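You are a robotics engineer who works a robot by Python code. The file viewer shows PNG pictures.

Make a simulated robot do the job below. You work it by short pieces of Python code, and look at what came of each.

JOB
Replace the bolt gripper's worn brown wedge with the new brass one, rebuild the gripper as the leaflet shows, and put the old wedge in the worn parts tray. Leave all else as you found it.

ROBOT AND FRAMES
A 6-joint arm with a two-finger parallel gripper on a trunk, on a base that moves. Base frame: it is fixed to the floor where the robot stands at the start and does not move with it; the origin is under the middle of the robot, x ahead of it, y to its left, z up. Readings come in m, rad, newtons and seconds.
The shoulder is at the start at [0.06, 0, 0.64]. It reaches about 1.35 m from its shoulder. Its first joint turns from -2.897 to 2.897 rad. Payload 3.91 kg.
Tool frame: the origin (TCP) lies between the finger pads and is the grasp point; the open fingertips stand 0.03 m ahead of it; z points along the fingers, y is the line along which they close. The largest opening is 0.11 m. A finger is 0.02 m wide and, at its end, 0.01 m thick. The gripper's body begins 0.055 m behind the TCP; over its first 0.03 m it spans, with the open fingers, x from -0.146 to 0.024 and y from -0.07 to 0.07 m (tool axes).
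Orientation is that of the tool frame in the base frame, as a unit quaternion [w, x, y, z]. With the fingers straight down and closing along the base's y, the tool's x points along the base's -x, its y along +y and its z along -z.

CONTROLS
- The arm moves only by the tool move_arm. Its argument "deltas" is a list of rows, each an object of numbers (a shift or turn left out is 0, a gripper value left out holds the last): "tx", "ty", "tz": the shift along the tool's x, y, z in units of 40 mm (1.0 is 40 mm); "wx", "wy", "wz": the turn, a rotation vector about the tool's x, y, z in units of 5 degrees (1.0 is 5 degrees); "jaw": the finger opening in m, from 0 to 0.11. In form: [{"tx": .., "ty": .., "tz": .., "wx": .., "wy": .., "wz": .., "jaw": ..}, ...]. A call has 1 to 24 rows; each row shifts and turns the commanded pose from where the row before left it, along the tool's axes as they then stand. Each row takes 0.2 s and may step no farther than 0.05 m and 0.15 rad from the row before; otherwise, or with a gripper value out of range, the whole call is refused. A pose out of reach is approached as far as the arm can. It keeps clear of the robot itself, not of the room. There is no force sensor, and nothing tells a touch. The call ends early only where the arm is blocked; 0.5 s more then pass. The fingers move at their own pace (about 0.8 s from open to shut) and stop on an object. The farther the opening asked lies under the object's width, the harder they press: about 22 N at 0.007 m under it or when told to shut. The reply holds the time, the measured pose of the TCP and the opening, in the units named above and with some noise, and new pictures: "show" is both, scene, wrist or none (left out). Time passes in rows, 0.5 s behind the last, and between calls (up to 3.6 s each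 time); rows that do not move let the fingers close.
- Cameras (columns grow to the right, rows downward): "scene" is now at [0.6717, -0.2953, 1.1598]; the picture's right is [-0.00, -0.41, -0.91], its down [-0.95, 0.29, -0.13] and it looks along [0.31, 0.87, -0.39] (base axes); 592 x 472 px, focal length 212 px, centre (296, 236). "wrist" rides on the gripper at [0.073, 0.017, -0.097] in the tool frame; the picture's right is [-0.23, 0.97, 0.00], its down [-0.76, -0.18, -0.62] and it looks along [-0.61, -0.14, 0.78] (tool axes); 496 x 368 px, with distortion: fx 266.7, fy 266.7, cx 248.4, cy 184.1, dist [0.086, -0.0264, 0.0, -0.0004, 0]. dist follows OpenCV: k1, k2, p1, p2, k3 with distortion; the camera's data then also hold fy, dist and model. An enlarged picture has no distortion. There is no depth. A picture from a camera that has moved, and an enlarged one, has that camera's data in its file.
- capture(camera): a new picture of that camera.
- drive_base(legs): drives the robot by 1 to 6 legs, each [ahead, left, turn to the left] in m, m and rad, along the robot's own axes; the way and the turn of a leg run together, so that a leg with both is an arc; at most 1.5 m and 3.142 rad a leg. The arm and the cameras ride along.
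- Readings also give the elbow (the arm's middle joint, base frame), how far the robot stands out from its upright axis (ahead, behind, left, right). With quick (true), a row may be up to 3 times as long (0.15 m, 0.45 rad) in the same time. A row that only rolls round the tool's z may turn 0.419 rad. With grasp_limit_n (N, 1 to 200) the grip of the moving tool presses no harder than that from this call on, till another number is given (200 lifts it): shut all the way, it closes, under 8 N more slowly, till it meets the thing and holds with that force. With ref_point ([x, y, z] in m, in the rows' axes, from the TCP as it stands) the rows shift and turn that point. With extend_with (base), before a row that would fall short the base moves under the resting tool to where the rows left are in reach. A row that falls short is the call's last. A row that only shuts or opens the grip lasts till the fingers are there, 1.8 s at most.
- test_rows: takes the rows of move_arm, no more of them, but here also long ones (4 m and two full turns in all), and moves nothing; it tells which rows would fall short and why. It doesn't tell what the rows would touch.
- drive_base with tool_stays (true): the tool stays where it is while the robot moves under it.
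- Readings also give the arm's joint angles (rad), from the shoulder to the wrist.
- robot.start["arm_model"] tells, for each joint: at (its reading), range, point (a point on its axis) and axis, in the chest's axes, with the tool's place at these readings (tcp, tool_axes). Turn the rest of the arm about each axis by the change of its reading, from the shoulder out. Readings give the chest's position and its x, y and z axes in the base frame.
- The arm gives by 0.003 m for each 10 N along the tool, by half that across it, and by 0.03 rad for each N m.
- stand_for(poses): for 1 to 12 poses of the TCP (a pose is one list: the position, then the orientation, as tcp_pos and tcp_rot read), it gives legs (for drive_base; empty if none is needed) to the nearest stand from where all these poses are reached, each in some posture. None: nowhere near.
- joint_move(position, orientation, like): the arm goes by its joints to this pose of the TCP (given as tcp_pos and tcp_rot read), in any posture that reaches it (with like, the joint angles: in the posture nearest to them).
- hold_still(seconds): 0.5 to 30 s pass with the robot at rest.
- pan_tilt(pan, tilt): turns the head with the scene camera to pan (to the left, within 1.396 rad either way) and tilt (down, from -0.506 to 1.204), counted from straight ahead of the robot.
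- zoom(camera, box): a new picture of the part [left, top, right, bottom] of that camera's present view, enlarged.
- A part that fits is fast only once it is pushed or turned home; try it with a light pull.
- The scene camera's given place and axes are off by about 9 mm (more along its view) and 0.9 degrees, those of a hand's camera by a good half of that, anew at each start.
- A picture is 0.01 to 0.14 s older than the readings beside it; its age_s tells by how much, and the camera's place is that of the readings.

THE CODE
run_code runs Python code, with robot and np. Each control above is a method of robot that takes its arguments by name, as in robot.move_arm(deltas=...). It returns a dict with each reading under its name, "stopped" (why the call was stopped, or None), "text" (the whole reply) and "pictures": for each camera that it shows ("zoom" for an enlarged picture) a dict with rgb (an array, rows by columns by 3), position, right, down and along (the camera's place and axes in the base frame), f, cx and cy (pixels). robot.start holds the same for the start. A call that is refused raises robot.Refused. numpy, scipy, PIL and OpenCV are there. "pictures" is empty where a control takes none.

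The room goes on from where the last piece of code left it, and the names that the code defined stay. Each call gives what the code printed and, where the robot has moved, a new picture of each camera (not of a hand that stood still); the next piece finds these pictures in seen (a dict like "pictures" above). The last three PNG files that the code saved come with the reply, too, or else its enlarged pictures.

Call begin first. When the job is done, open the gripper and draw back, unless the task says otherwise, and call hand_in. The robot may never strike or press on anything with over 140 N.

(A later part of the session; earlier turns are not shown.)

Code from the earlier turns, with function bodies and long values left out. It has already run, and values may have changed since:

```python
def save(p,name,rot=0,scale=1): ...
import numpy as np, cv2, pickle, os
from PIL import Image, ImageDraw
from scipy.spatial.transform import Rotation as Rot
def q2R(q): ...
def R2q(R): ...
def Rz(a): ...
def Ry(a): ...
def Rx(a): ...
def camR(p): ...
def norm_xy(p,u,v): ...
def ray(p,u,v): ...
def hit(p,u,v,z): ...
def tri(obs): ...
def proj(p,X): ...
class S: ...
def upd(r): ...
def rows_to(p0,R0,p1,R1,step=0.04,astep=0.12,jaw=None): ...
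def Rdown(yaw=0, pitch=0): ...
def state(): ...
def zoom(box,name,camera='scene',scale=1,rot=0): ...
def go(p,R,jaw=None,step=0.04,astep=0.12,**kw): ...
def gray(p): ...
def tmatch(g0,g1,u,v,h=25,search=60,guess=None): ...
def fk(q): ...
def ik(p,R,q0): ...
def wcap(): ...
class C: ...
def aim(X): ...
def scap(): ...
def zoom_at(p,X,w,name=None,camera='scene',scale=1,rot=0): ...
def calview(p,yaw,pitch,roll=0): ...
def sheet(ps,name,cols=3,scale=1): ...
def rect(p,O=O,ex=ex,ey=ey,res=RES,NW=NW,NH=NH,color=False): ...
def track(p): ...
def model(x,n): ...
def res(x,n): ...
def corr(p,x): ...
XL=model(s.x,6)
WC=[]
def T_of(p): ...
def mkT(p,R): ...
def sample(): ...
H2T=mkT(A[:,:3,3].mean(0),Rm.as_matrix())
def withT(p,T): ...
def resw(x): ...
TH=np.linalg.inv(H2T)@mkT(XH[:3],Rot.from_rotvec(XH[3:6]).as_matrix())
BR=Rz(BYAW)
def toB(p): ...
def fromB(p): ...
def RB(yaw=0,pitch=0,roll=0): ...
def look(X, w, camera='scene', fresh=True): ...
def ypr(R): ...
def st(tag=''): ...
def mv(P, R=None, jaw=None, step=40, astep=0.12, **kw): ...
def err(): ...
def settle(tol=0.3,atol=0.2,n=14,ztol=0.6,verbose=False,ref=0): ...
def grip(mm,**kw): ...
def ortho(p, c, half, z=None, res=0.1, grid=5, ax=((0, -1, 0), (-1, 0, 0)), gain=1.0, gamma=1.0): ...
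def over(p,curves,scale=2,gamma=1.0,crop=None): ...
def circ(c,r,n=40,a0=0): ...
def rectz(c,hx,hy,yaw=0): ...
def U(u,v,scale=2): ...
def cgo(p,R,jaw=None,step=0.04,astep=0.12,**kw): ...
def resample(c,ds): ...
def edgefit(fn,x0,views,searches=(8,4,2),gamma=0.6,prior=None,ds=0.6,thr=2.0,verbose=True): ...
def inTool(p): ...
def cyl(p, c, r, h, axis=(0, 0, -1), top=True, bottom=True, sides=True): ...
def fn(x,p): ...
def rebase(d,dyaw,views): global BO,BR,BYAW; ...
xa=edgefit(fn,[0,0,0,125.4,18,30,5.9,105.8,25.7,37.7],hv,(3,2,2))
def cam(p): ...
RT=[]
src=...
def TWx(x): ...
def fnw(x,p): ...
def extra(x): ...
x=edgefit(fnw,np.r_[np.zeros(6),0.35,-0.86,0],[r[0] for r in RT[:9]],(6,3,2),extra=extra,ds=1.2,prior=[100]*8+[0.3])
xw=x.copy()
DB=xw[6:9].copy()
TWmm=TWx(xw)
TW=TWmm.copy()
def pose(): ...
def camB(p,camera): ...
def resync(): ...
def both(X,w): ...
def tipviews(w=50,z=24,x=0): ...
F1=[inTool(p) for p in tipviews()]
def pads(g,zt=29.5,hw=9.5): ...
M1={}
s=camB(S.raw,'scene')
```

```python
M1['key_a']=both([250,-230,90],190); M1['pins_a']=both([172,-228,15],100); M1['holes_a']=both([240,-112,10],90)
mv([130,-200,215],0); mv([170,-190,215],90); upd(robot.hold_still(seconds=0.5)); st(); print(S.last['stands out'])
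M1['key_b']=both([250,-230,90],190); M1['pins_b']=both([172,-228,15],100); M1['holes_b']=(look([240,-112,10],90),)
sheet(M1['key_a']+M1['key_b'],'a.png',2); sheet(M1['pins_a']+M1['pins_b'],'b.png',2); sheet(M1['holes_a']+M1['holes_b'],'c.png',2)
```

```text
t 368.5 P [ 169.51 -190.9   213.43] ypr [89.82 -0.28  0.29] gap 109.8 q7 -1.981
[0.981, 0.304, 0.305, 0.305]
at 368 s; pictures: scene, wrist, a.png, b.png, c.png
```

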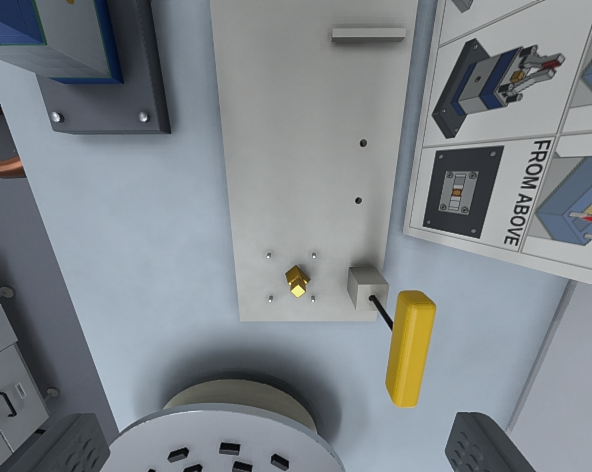

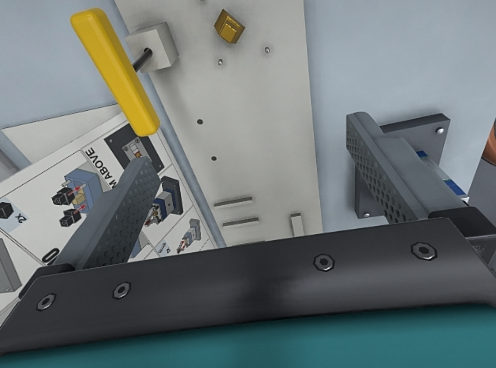

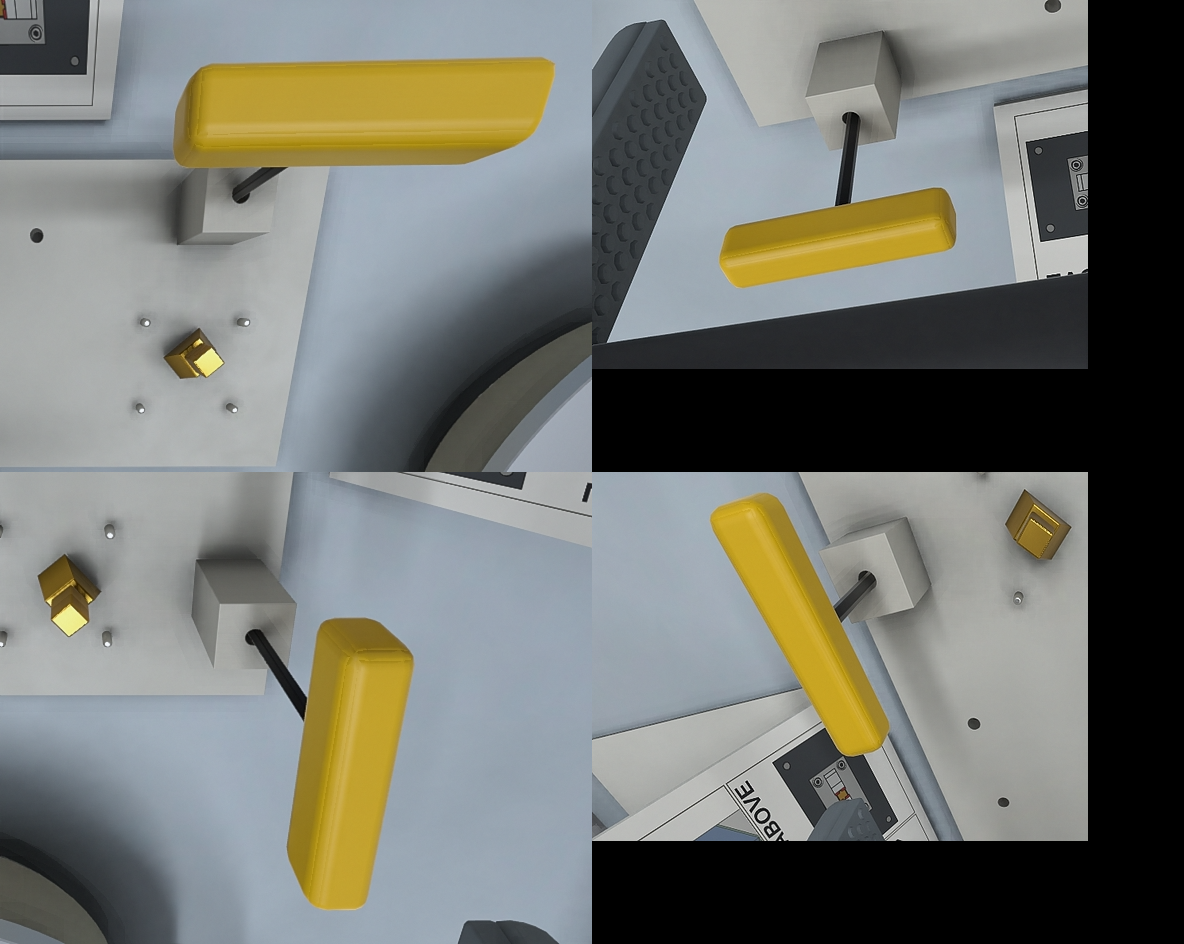

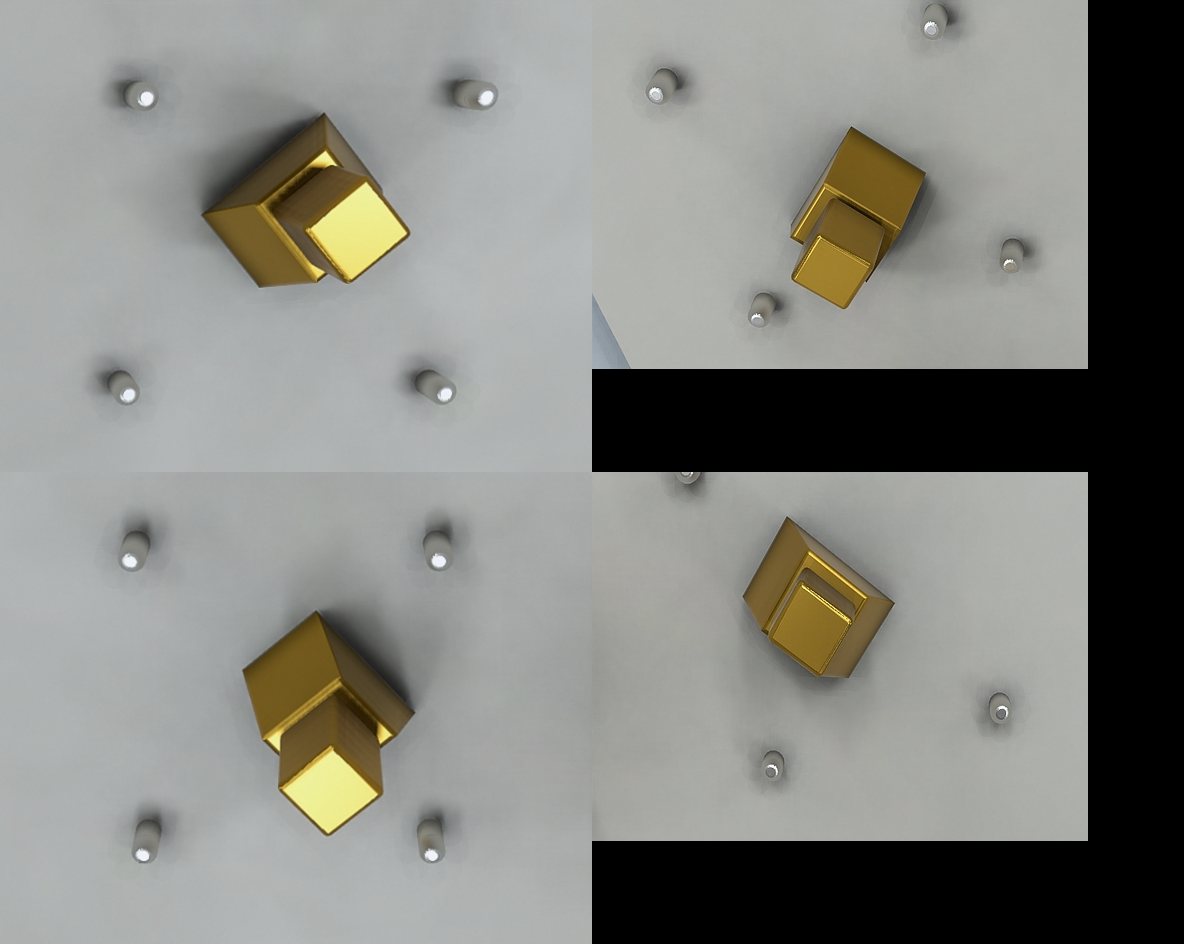

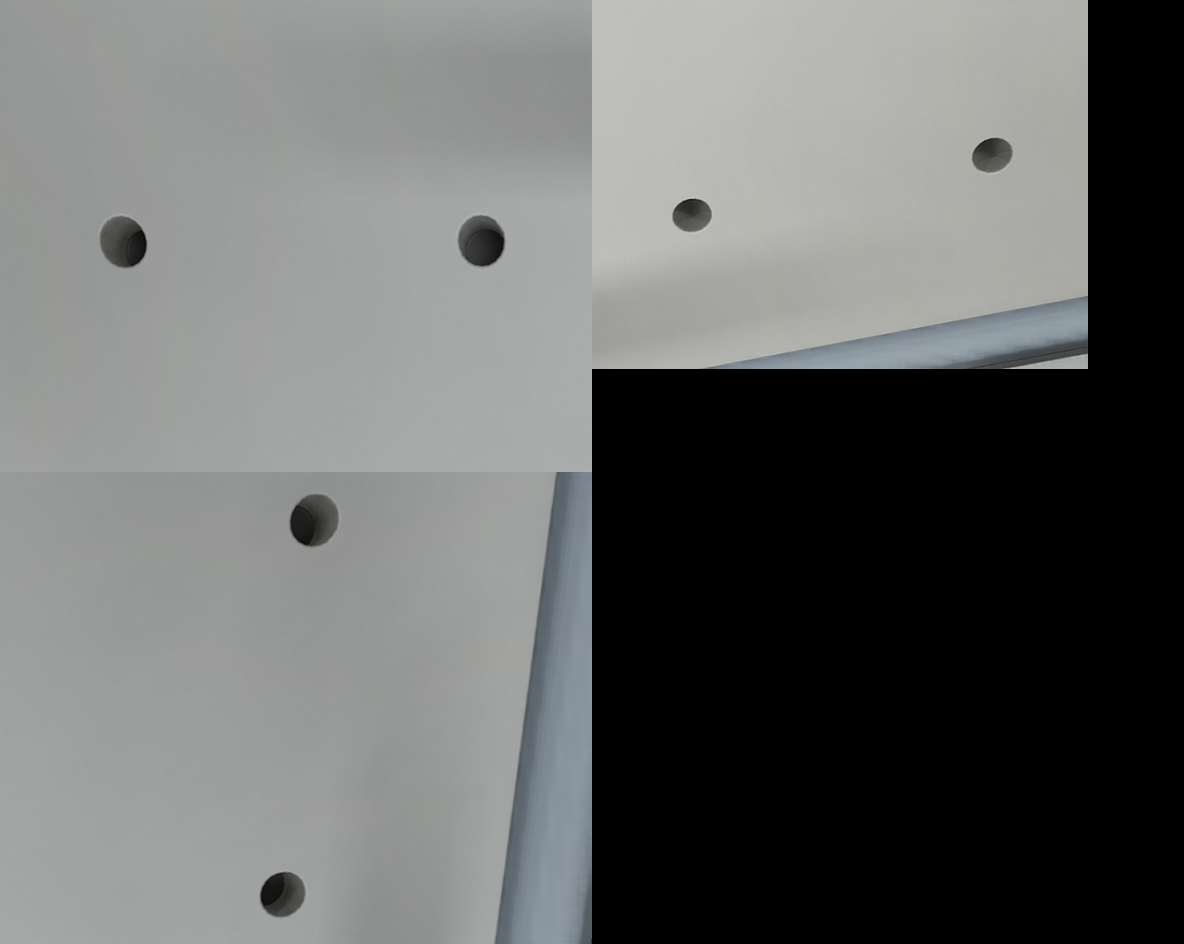

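```python
def T4(views,uvs,name=''):
    # picks given in a 2-column sheet of 592x472 cells
    obs=[]
    for uv in uvs:
        if uv is None: continue
        k=int(uv[0]//592)+2*int(uv[1]//472); obs.append((views[k],uv[0]%592,uv[1]%472))
    X,e=tri(obs); print(name,np.round(X,2),np.round(e,2)); return X
vs=M1['holes_a']+M1['holes_b']
H1=T4(vs,[(123,241),(992,155),(314,520)],'h1');H2=T4(vs,[(481,241),(692,215),(283,894)],'h2')
x=edgefit(lambda x,p:[circ([x[0],x[1],x[4]],x[5]),circ([x[2],x[3],x[4]],x[5])],[*H1[:2],*H2[:2],H1[2],3.5],vs,(3,2,2),ds=0.3)
H1=np.array([x[0],x[1],x[4]]);H2=np.array([x[2],x[3],x[4]]);ZM=x[4]
vs=M1['pins_a']+M1['pins_b']
PIN=[T4(vs,u,'pin') for u in([(146,98),(1011,265),(438,561),(772,770)],[(486,97),(758,318),(431,855)],[(128,394),(931,28),(129,561),(1001,713)],[(445,394),(656,94),(144,855)])]
T4(vs,[(203,215),(925,173),(317,612),(894,602)],'w base1');T4(vs,[(260,288),(851,127),(243,670)],'w base2');T4(vs,[(324,114),(414,712),(849,677)],'w base3')
T4(vs,[(305,233),(331,744),(870,262),(852,622)],'w top1');T4(vs,[(347,282),(278,790),(818,234),(802,582)],'top2');T4(vs,[(410,233),(328,835),(792,279),(769,638)],'top3');T4(vs,[(367,180),(383,792),(846,308),(821,675)],'top4')
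vs=M1['key_a']+M1['key_b']
T4(vs,[(241,196),(850,118),(253,637),(867,579)],'key hole');T4(vs,[(203,232),(876,85),(220,603),(915,607)],'holder corner')
T4(vs,[(203,142),(945,218),(348,657)],'handle top -x+y');T4(vs,[(208,70),(948,246),(410,659)],'handle top +x+y');T4(vs,[(530,135),(726,258),(314,903)],'handle top -x-y')
```

```text
h1 [240.09 -85.     9.15] [0.06 0.09 0.04]
h2 [ 240.02 -140.03    9.35] [0.08 0.07 0.14]
fit [ 240.04  -84.97  240.04 -140.03    9.26    3.55] n 438 med 0.25 inl 0.98
pin [ 194.84 -199.97   17.36] [0.13 0.34 0.13 0.13]
pin [ 194.84 -254.9    17.18] [0.15 0.3  0.15]
pin [ 144.98 -199.97   17.26] [0.15 0.18 0.16 0.21]
pin [ 145.03 -254.99   17.13] [0.13 0.15 0.17]
w base1 [ 172.45 -217.26   -0.36] [ 2.11  6.78  2.76 10.69]
w base2 [ 162.34 -223.37    9.96] [0.22 0.12 0.18]
w base3 [ 185.51 -219.43   33.8 ] [ 8.85  4.78 12.95]
w top1 [ 175.52 -223.13   34.78] [1.04 1.85 4.19 6.31]
top2 [ 171.6  -231.13   34.6 ] [3.89 2.54 1.78 6.4 ]
top3 [ 178.19 -231.34   48.05] [1.13 1.48 4.6  6.25]
top4 [ 181.96 -223.52   48.82] [3.9  2.85 1.49 6.01]
key hole [ 249.41 -230.12   49.68] [0.48 0.12 0.19 0.29]
holder corner [ 234.96 -214.84   49.97] [0.61 0.68 0.23 0.67]
handle top -x+y [ 243.23 -187.36  122.76] [1.87 1.73 0.4 ]
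handle top +x+y [ 258.82 -189.03  120.89] [0.49 0.45 0.21]
handle top -x-y [ 243.68 -264.43  125.24] [0.9  1.21 0.46]
at 368 s; pictures: none, as the robot has not moved
```

```python
PIN=np.array([[195,-200,17.3],[195,-255,17.3],[145,-200,17.3],[145,-255,17.3]])
mv([100,-100,230],45); mv([30,0,230],0); upd(robot.hold_still(seconds=0.5))
SV=[look([0,0,135],100)]
mv([-60,0,215],0); upd(robot.hold_still(seconds=0.5)); SV.append(look([0,0,135],100,'wrist'))
ims=[ortho(SV[0],[7.6,0,135],(42,36),res=0.1,ax=((0,-1,0),(0,0,-1)),gamma=0.7),ortho(SV[1],[-7.6,0,135],(42,36),res=0.1,ax=((0,-1,0),(0,0,-1)),gamma=0.7)]
sheet(ims,'a.png',2); sheet(SV,'b.png',2,1.5)
```

```text
at 375 s; pictures: scene, wrist, a.png, b.png
```

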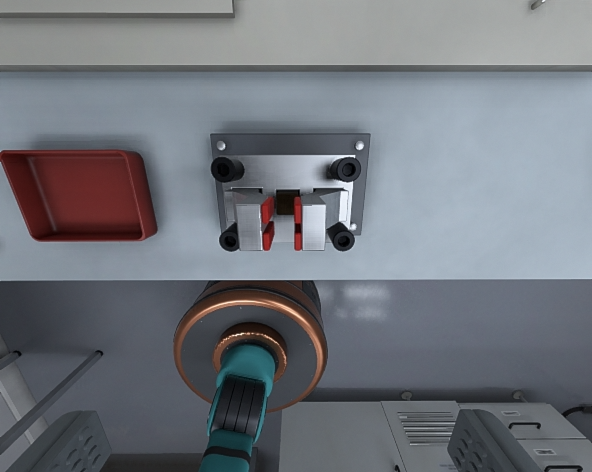

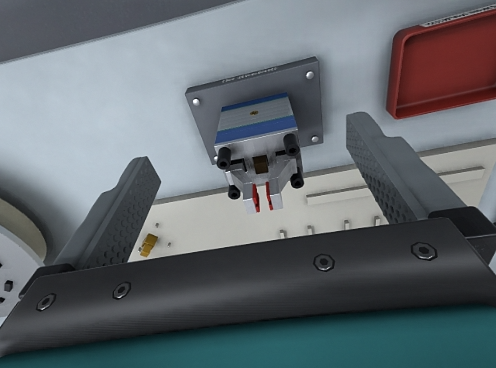

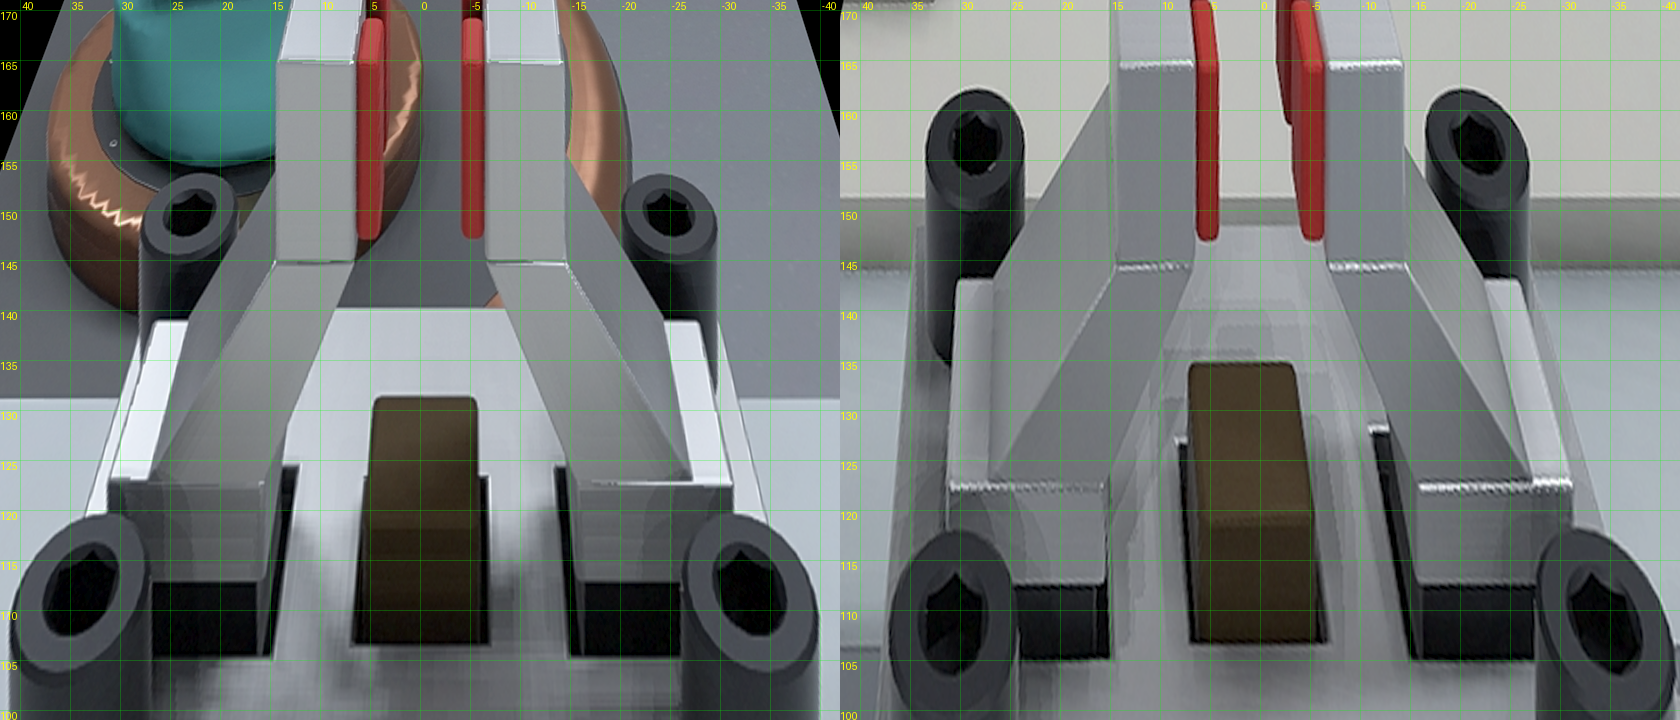

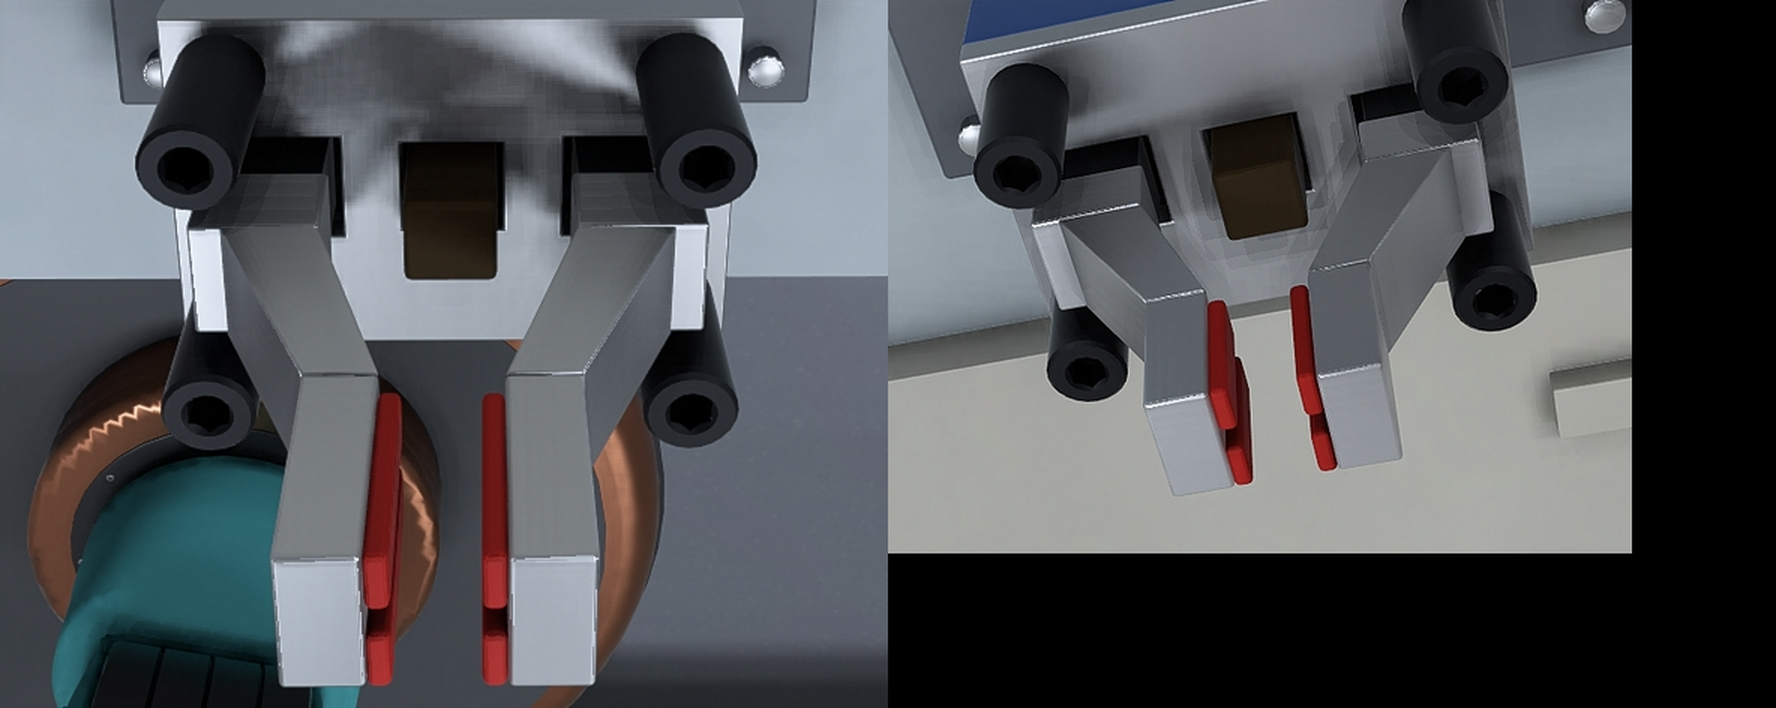

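```python
def settle(tol=0.3,atol=0.42,n=16,ztol=0.7,verbose=False,ref=30):
    for i in range(n):
        upd(robot.move_arm(deltas=[{}]))
        e,a=err(); e=e+np.cross(a,S.RB[:,2]*ref)
        if verbose: print(np.round(e,2),np.round(np.degrees(a),2))
        aok=np.degrees(np.linalg.norm(a))<atol
        if np.linalg.norm(e[:2])<tol and abs(e[2])<ztol and aok: return True
        g=0.8 if (i<1 or np.linalg.norm(e)>1) else 0.5
        C.off=C.off+g*np.clip(e,-2,2)
        if not aok: C.roff=C.roff+0.5*np.clip(a,-0.01,0.01)
        mv(C.P,C.RB)
    e,a=err(); print('settle left',np.round(e,2),np.round(np.degrees(a),2)); return False
def show(X,w,name='a.png',curves=[],gamma=0.8,scale=1.5):
    v=both(X,w); sheet([over(p,curves,2,gamma) for p in v],name,2,scale/2); return v
def tcurves(cs): return [S.P+np.array(c,float)@S.RB.T for c in cs]
def dev(tag=''):
    e,a=err(); print(tag,'P',np.round(S.P,2),'cmd-act',np.round(e,2),np.round(np.degrees(a),2),'gap',round(S.gap*1000,1)); return e
mv([0,14,225],90,jaw=30); settle(0.5); mv([0,14,200]); mv([0,14,162],step=15); print(settle(verbose=True)); st()
show([0,14,135],80);
```

```text
[1.55 0.05 0.22] [-0.1  -0.07 -0.03]
[ 0.58  0.29 -0.58] [-0.1  -0.06 -0.02]
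[-0.05 -0.17 -0.19] [-0.09 -0.06 -0.03]
True
 t 385.4 P [8.0000e-02 1.4120e+01 1.6219e+02] ypr [ 9.003e+01 -9.000e-02  6.000e-02] gap 30.1 q7 -1.794
at 385 s; pictures: scene, wrist, a.png
```

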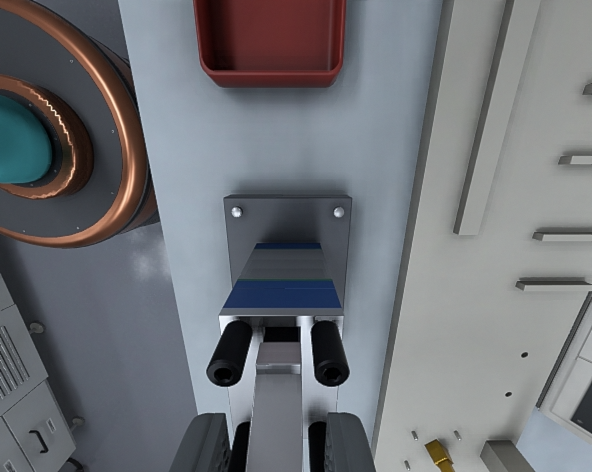

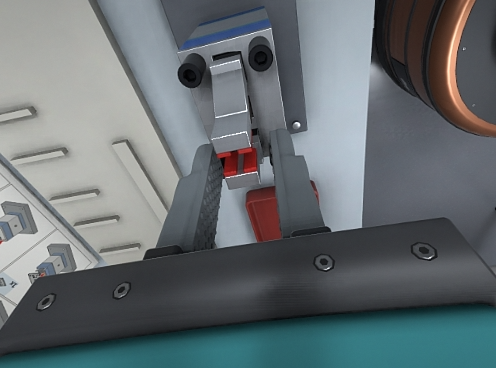

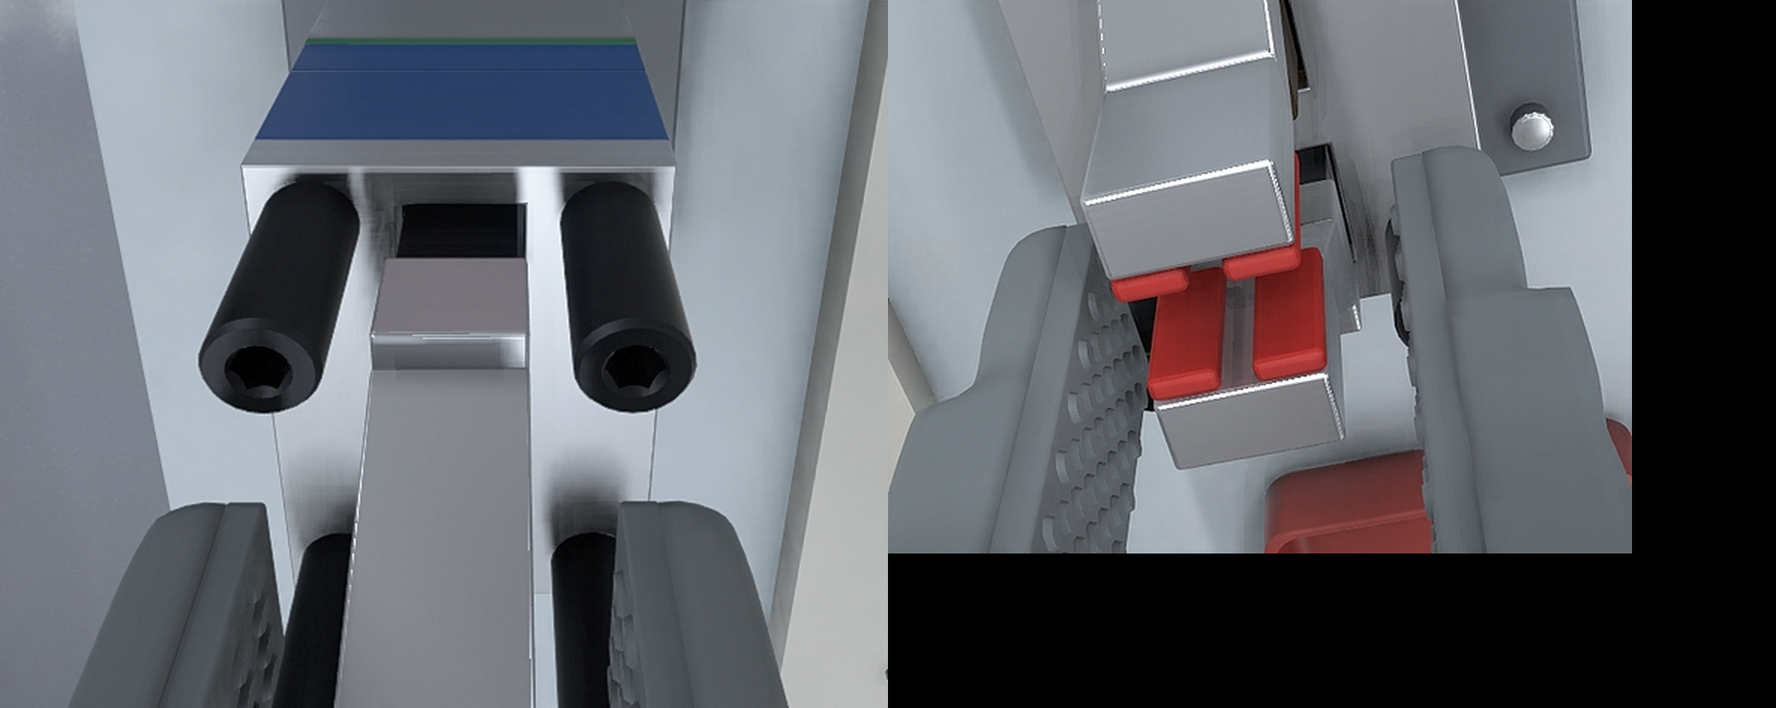

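```python
FPROF=np.array([(-7.9,0),(7.9,0),(7.9,10),(4.1,10),(-9,32),(-9,52),(-17,52),(-17,32),(-7.9,10),(-7.9,0)])
def extr(prof,hw):
    o=[np.c_[np.full(len(prof),s*hw),prof] for s in(1,-1)]
    for y,z in prof[:-1]: o.append(np.array([[-hw,y,z],[hw,y,z]]))
    return o
def place(cs,T): return [np.array(c)@T[:3,:3].T+T[:3,3] for c in cs]
FING=extr(FPROF,7.9)
def Tool(): return mkT(S.P,S.RB)
TFL=mkT([0,23.4,112.7],np.eye(3)); TFR=mkT([0,-23.4,112.7],Rz(np.pi))
grip(0); upd(robot.hold_still(seconds=0.5)); dev('closed')
G=np.linalg.inv(Tool())@TFL
for dz in (1,2,3,4,6,8):
    mv([0,14,162+dz]); upd(robot.move_arm(deltas=[{}])); dev(dz)
show([0,20,122],60,curves=place(FING,Tool()@G));
```

```text
closed P [1.2000e-01 1.3920e+01 1.6203e+02] cmd-act [-0.12  0.08 -0.03] [-0.13 -0.11 -0.03] gap 15.8
1 P [1.1000e-01 1.4320e+01 1.6247e+02] cmd-act [-0.11 -0.32  0.53] [-0.1  -0.12 -0.03] gap 15.8
2 P [  0.2   14.29 162.49] cmd-act [-0.2  -0.29  1.51] [-0.09 -0.14 -0.03] gap 15.8
3 P [1.4000e-01 1.4100e+01 1.6257e+02] cmd-act [-0.14 -0.1   2.43] [-0.11 -0.13 -0.02] gap 15.8
4 P [ -0.7   13.9  166.48] cmd-act [ 0.7   0.1  -0.48] [-0.1  -0.07 -0.02] gap 15.8
6 P [ -0.63  14.2  167.87] cmd-act [ 0.63 -0.2   0.13] [-0.11 -0.11 -0.03] gap 15.8
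8 P [ -0.69  14.   169.58] cmd-act [ 0.69 -0.    0.42] [-0.1  -0.11 -0.03] gap 15.8
at 392 s; pictures: scene, wrist, a.png
```

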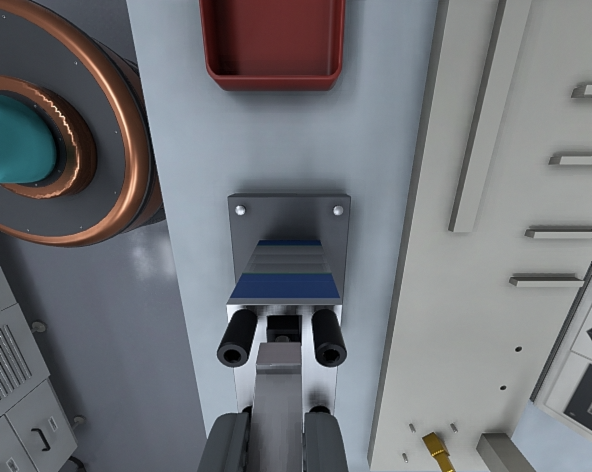

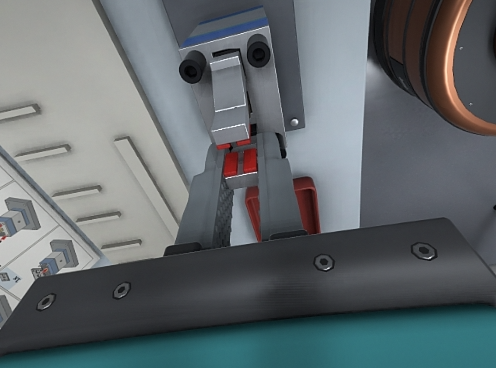

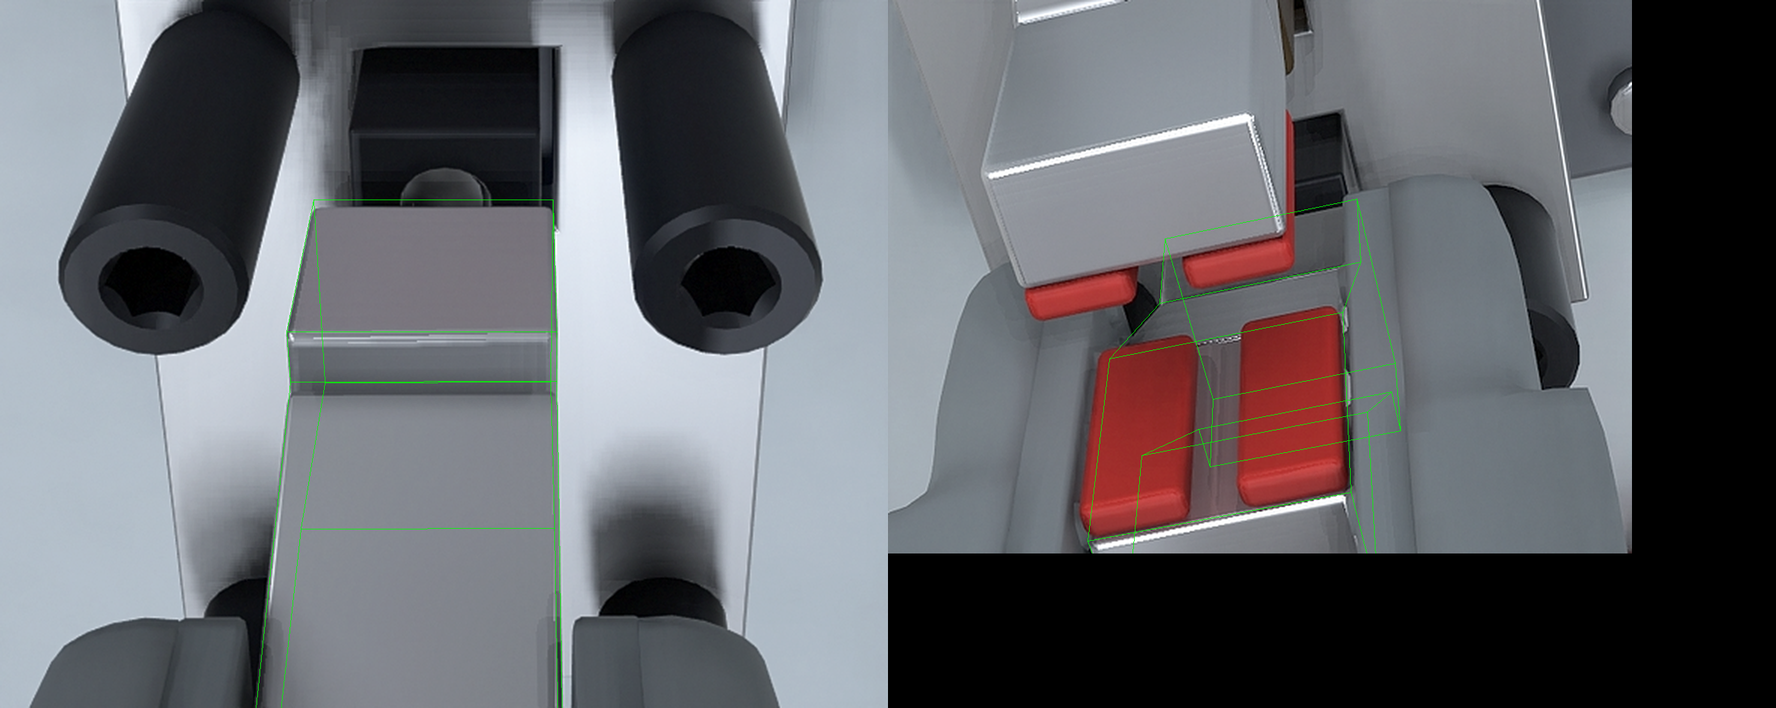

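```python
for dz in (12,16,22):
    mv([0,14,162+dz]); upd(robot.move_arm(deltas=[{}])); dev(dz)
v=show([0,23,122],45,curves=place(FING,Tool()@G)+[circ([0,23.4,112.7],3)],gamma=0.6)
mv([0,14,230]); upd(robot.hold_still(seconds=0.5))
v2=both([0,23,112],45); sheet([ortho(p,[0,23,112.7],14,res=0.05,grid=2,gamma=0.5) for p in v2[:1]],'b.png',1)
```

```text
12 P [1.7000e-01 1.4610e+01 1.7408e+02] cmd-act [-0.17 -0.61 -0.08] [-0.1  -0.12 -0.02] gap 15.8
16 P [1.3000e-01 1.4420e+01 1.7787e+02] cmd-act [-0.13 -0.42  0.13] [-0.11 -0.13 -0.03] gap 15.8
22 P [  0.28  14.17 183.18] cmd-act [-0.28 -0.17  0.82] [-0.1  -0.11 -0.03] gap 15.8
at 396 s; pictures: scene, wrist, a.png, b.png
```

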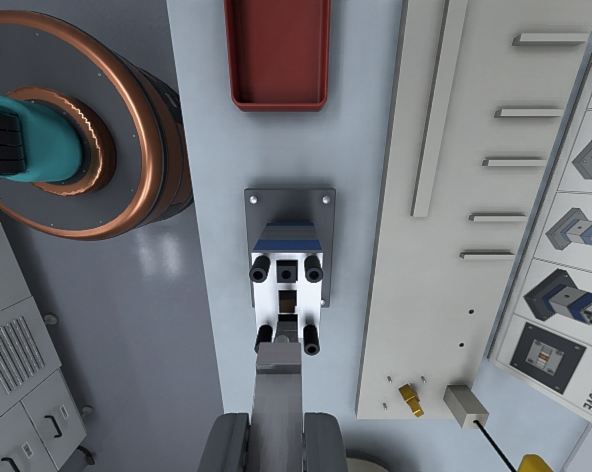

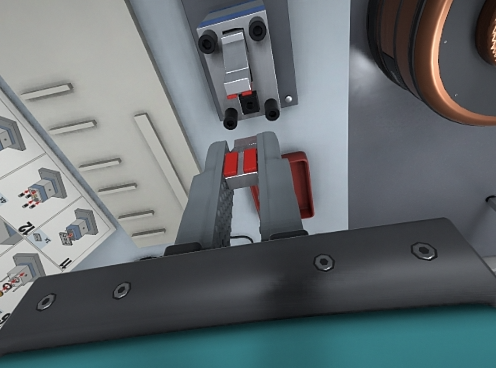

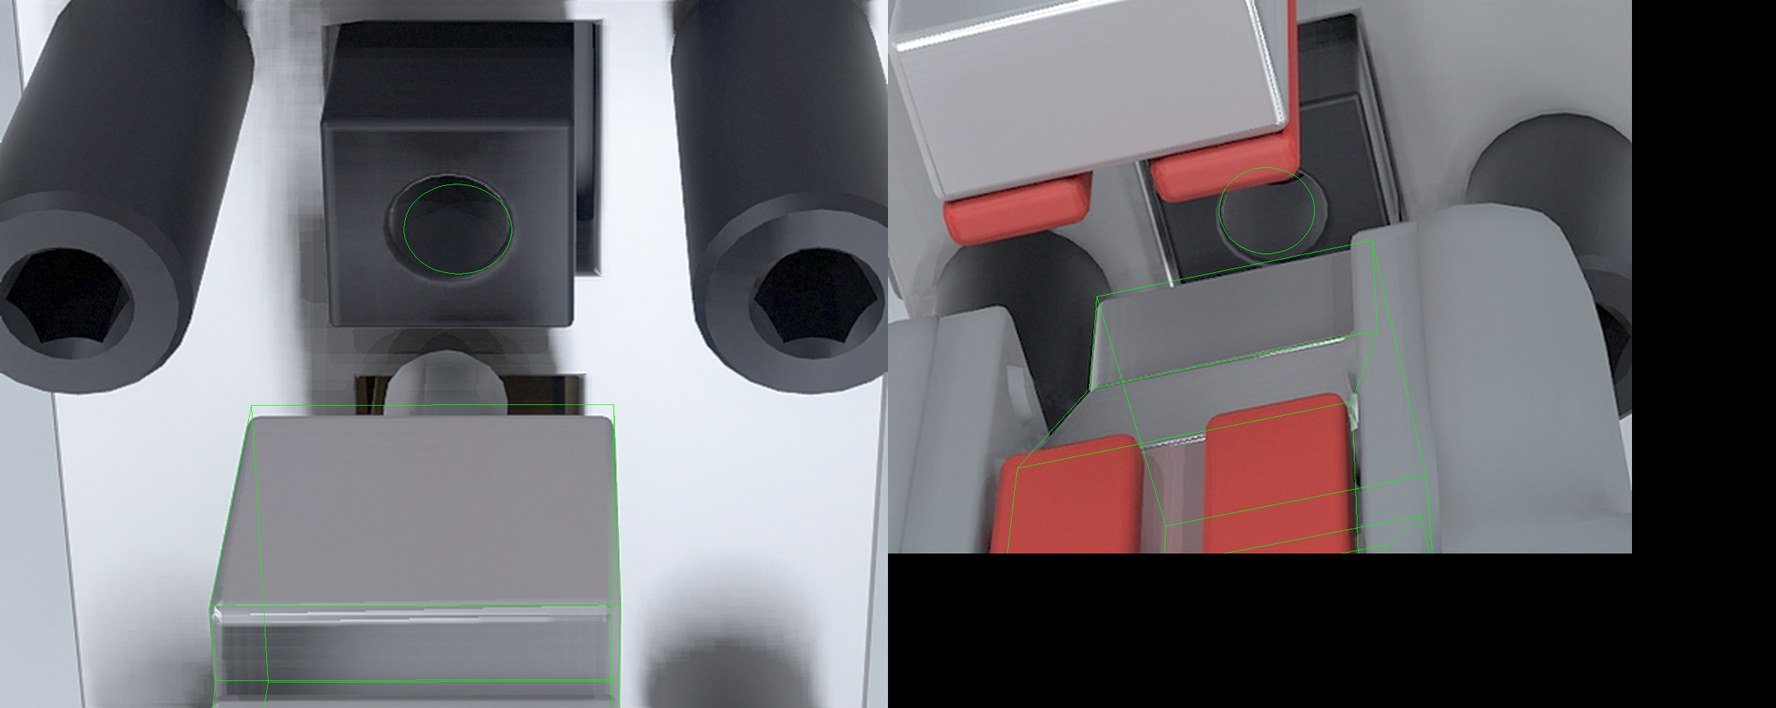

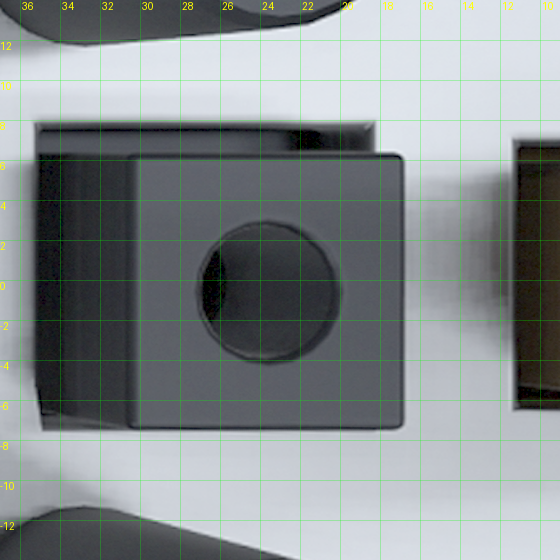

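```python
pv=inTool(v[0])
def fpeg(x,p):
    c=(G@[x[0],0,0,1])[:3]; return cyl(p,c,x[1],x[2],axis=-G[:3,2],top=False,sides=False)
x=edgefit(fpeg,[0,3,8],[pv],(10,5,3),ds=0.2,prior=[1,0.5,3])
def Tgo(Tpart,G,dz=0,**kw):
    T=Tpart@np.linalg.inv(G); R=T[:3,:3]
    return mv(T[:3,3]+[0,0,dz],R,**kw)
# keep the hand upright: only the part's position and heading are used
def aimpart(c,yaw,G,ref=(0,0,0)):
    gy=np.degrees(np.arctan2(*(RB(0)@G[:3,:3])[[1,0],0]))
    R=RB(yaw-gy); return np.array(c,float)-R@(G@np.r_[ref,1])[:3],R
P,R=aimpart(H1,0,G); print(P,ypr(R))
mv([P[0]-60,P[1],230],R); mv(P+[0,0,100]); mv(P+[0,0,30],step=20); mv(P+[0,0,12],step=10); print(settle(ref=55)); dev()
show(H1+[0,0,8],50,curves=place(FING,Tool()@G)+[circ(H1,3.5)],gamma=0.8);
```

```text
fit [-0.07  2.97  8.57] n 48 med 0.25 inl 0.98
[240.06824045 -94.33895659  58.6134777 ] [90.02866896  0.          0.        ]
True
 P [240.25 -94.34  70.35] cmd-act [-0.18 -0.    0.27] [-0.12 -0.12  0.  ] gap 15.8
at 405 s; pictures: scene, wrist, a.png
```

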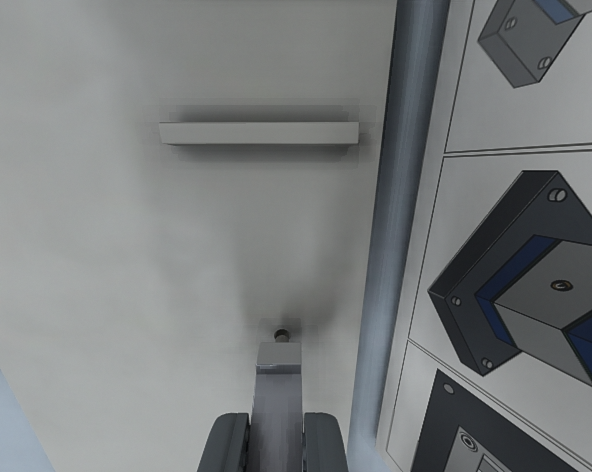

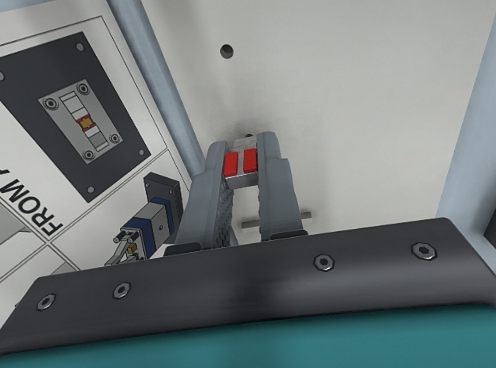

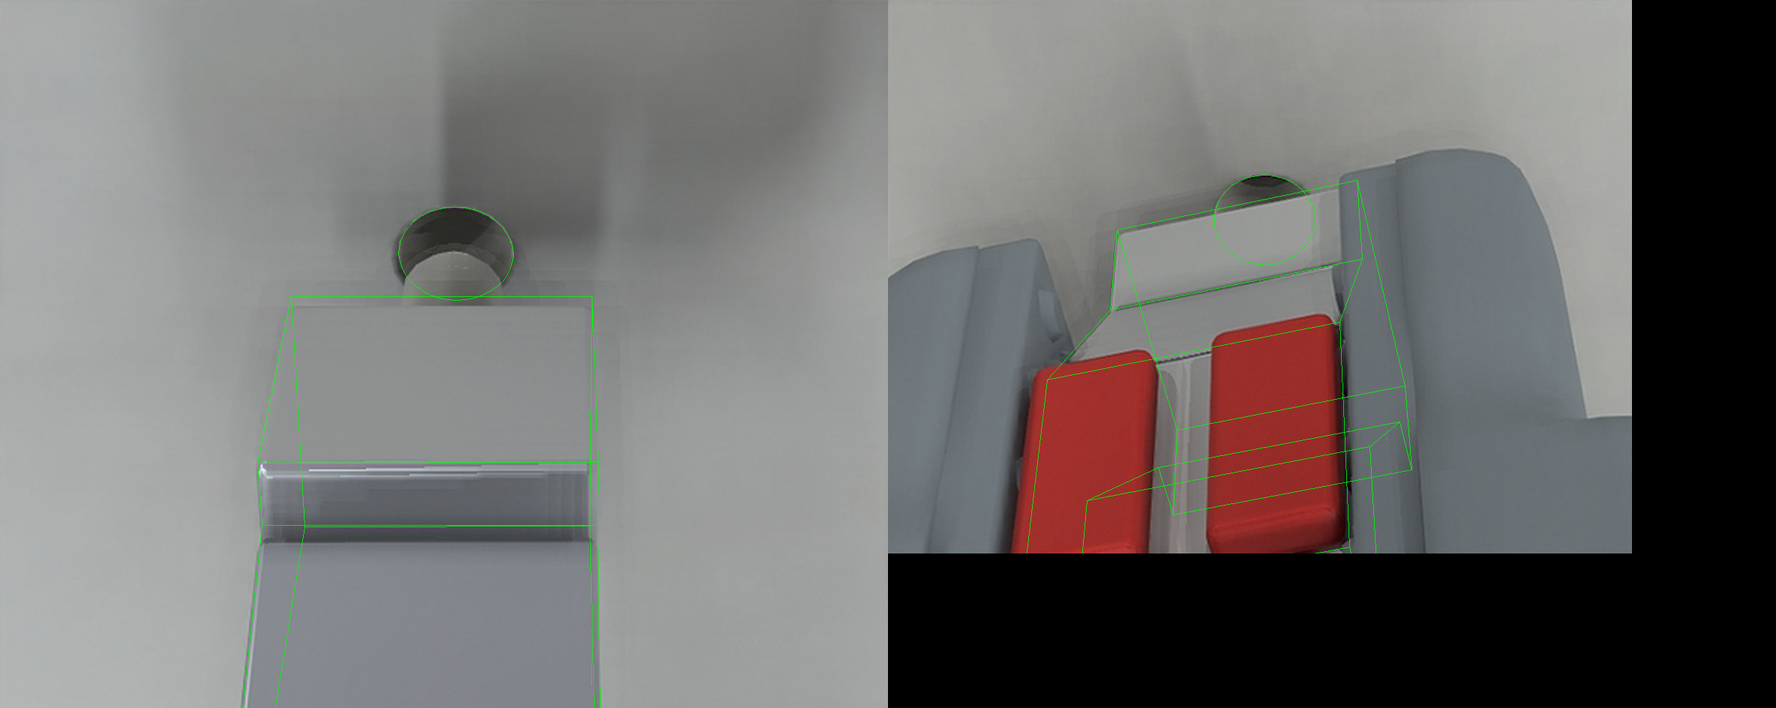

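```python
def down(P,dzs,lim=1.6,quiet=False):
    for dz in dzs:
        mv(np.array(P)+[0,0,dz]); upd(robot.move_arm(deltas=[{}])); e,a=err()
        if not quiet: print('dz',dz,'act',round(S.P[2]-P[2],2),'e',np.round(e,2),np.round(np.degrees(a),2))
        if e[2]<-lim: return False
    return True
print(down(P,[10,8,6,4,2,1,0,-1,-2]))
show(H1+[0,0,8],50,curves=place(FING,Tool()@G)+[circ(H1,3.5)],gamma=0.8);
```

```text
dz 10 act 9.15 e [-0.06 -0.34  0.85] [-0.11 -0.1   0.01]
dz 8 act 7.64 e [0.04 0.05 0.36] [-0.12 -0.11  0.  ]
dz 6 act 5.54 e [-0.49 -0.03  0.46] [-0.12 -0.11  0.  ]
dz 4 act 3.88 e [-0.3  -0.47  0.12] [-0.09 -0.11  0.  ]
dz 2 act 2.31 e [-0.75  0.13 -0.31] [-0.14 -0.25 -0.03]
dz 1 act 0.73 e [-0.42  0.26  0.27] [-0.12 -0.12  0.  ]
dz 0 act -0.05 e [-0.23 -0.13  0.05] [-0.18 -0.08 -0.01]
dz -1 act 0.01 e [-0.22 -0.04 -1.01] [-0.21 -0.04 -0.  ]
dz -2 act -0.04 e [-0.46  0.11 -1.96] [-0.25 -0.17 -0.03]
False
at 412 s; pictures: scene, wrist, a.png
```

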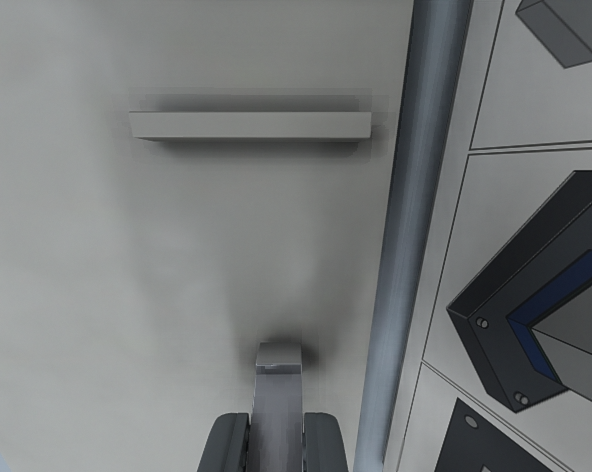

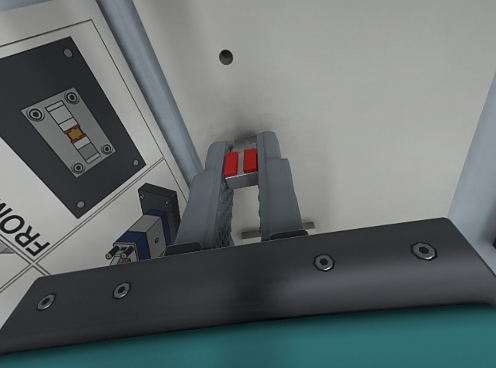

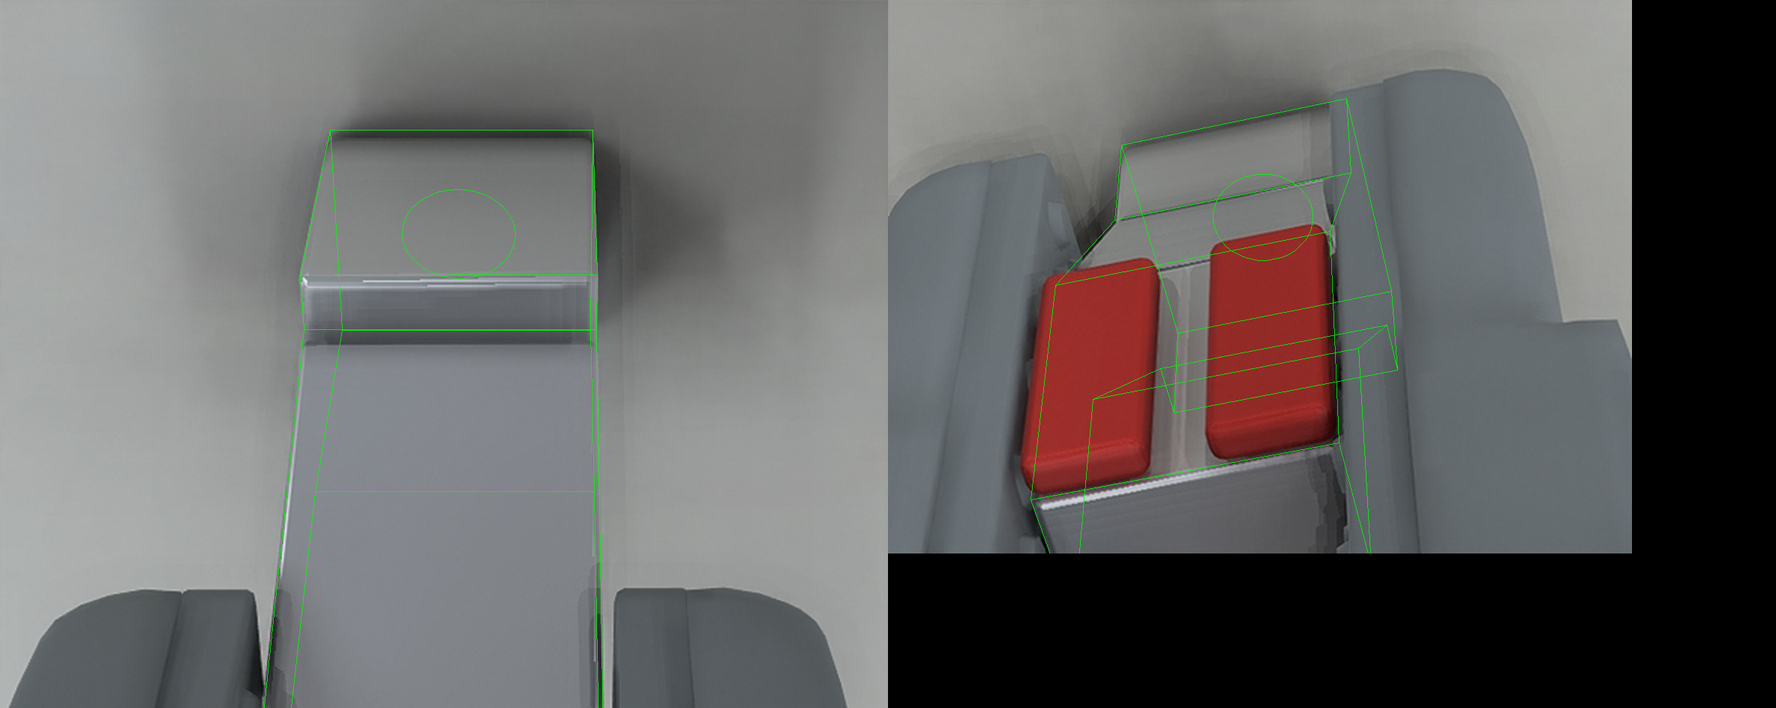

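```python
mv(P+[0,0,-0.3]); dev(); REL={'FL':(S.P.copy(),S.RB.copy(),G.copy())}
grip(30); upd(robot.hold_still(seconds=0.5))
show(H1+[0,-5,20],70,curves=place(FING,mkT(H1,np.eye(3))),name='b.png')
mv(P+[0,0,50],step=15); mv(P+[0,0,170]); mv([0,-14,230],90); settle(0.5); mv([0,-14,200]); mv([0,-14,162],step=15); print(settle()); st()
show([0,-14,135],80,curves=place(FING,TFR));
```

```text
P [240.55 -94.46  58.61] cmd-act [-0.48  0.12 -0.29] [-0.22 -0.1  -0.02] gap 15.8
True
 t 431.4 P [  0.19 -14.2  161.89] ypr [90.04 -0.24  0.18] gap 29.8 q7 -1.84
at 431 s; pictures: scene, wrist, b.png, a.png
```

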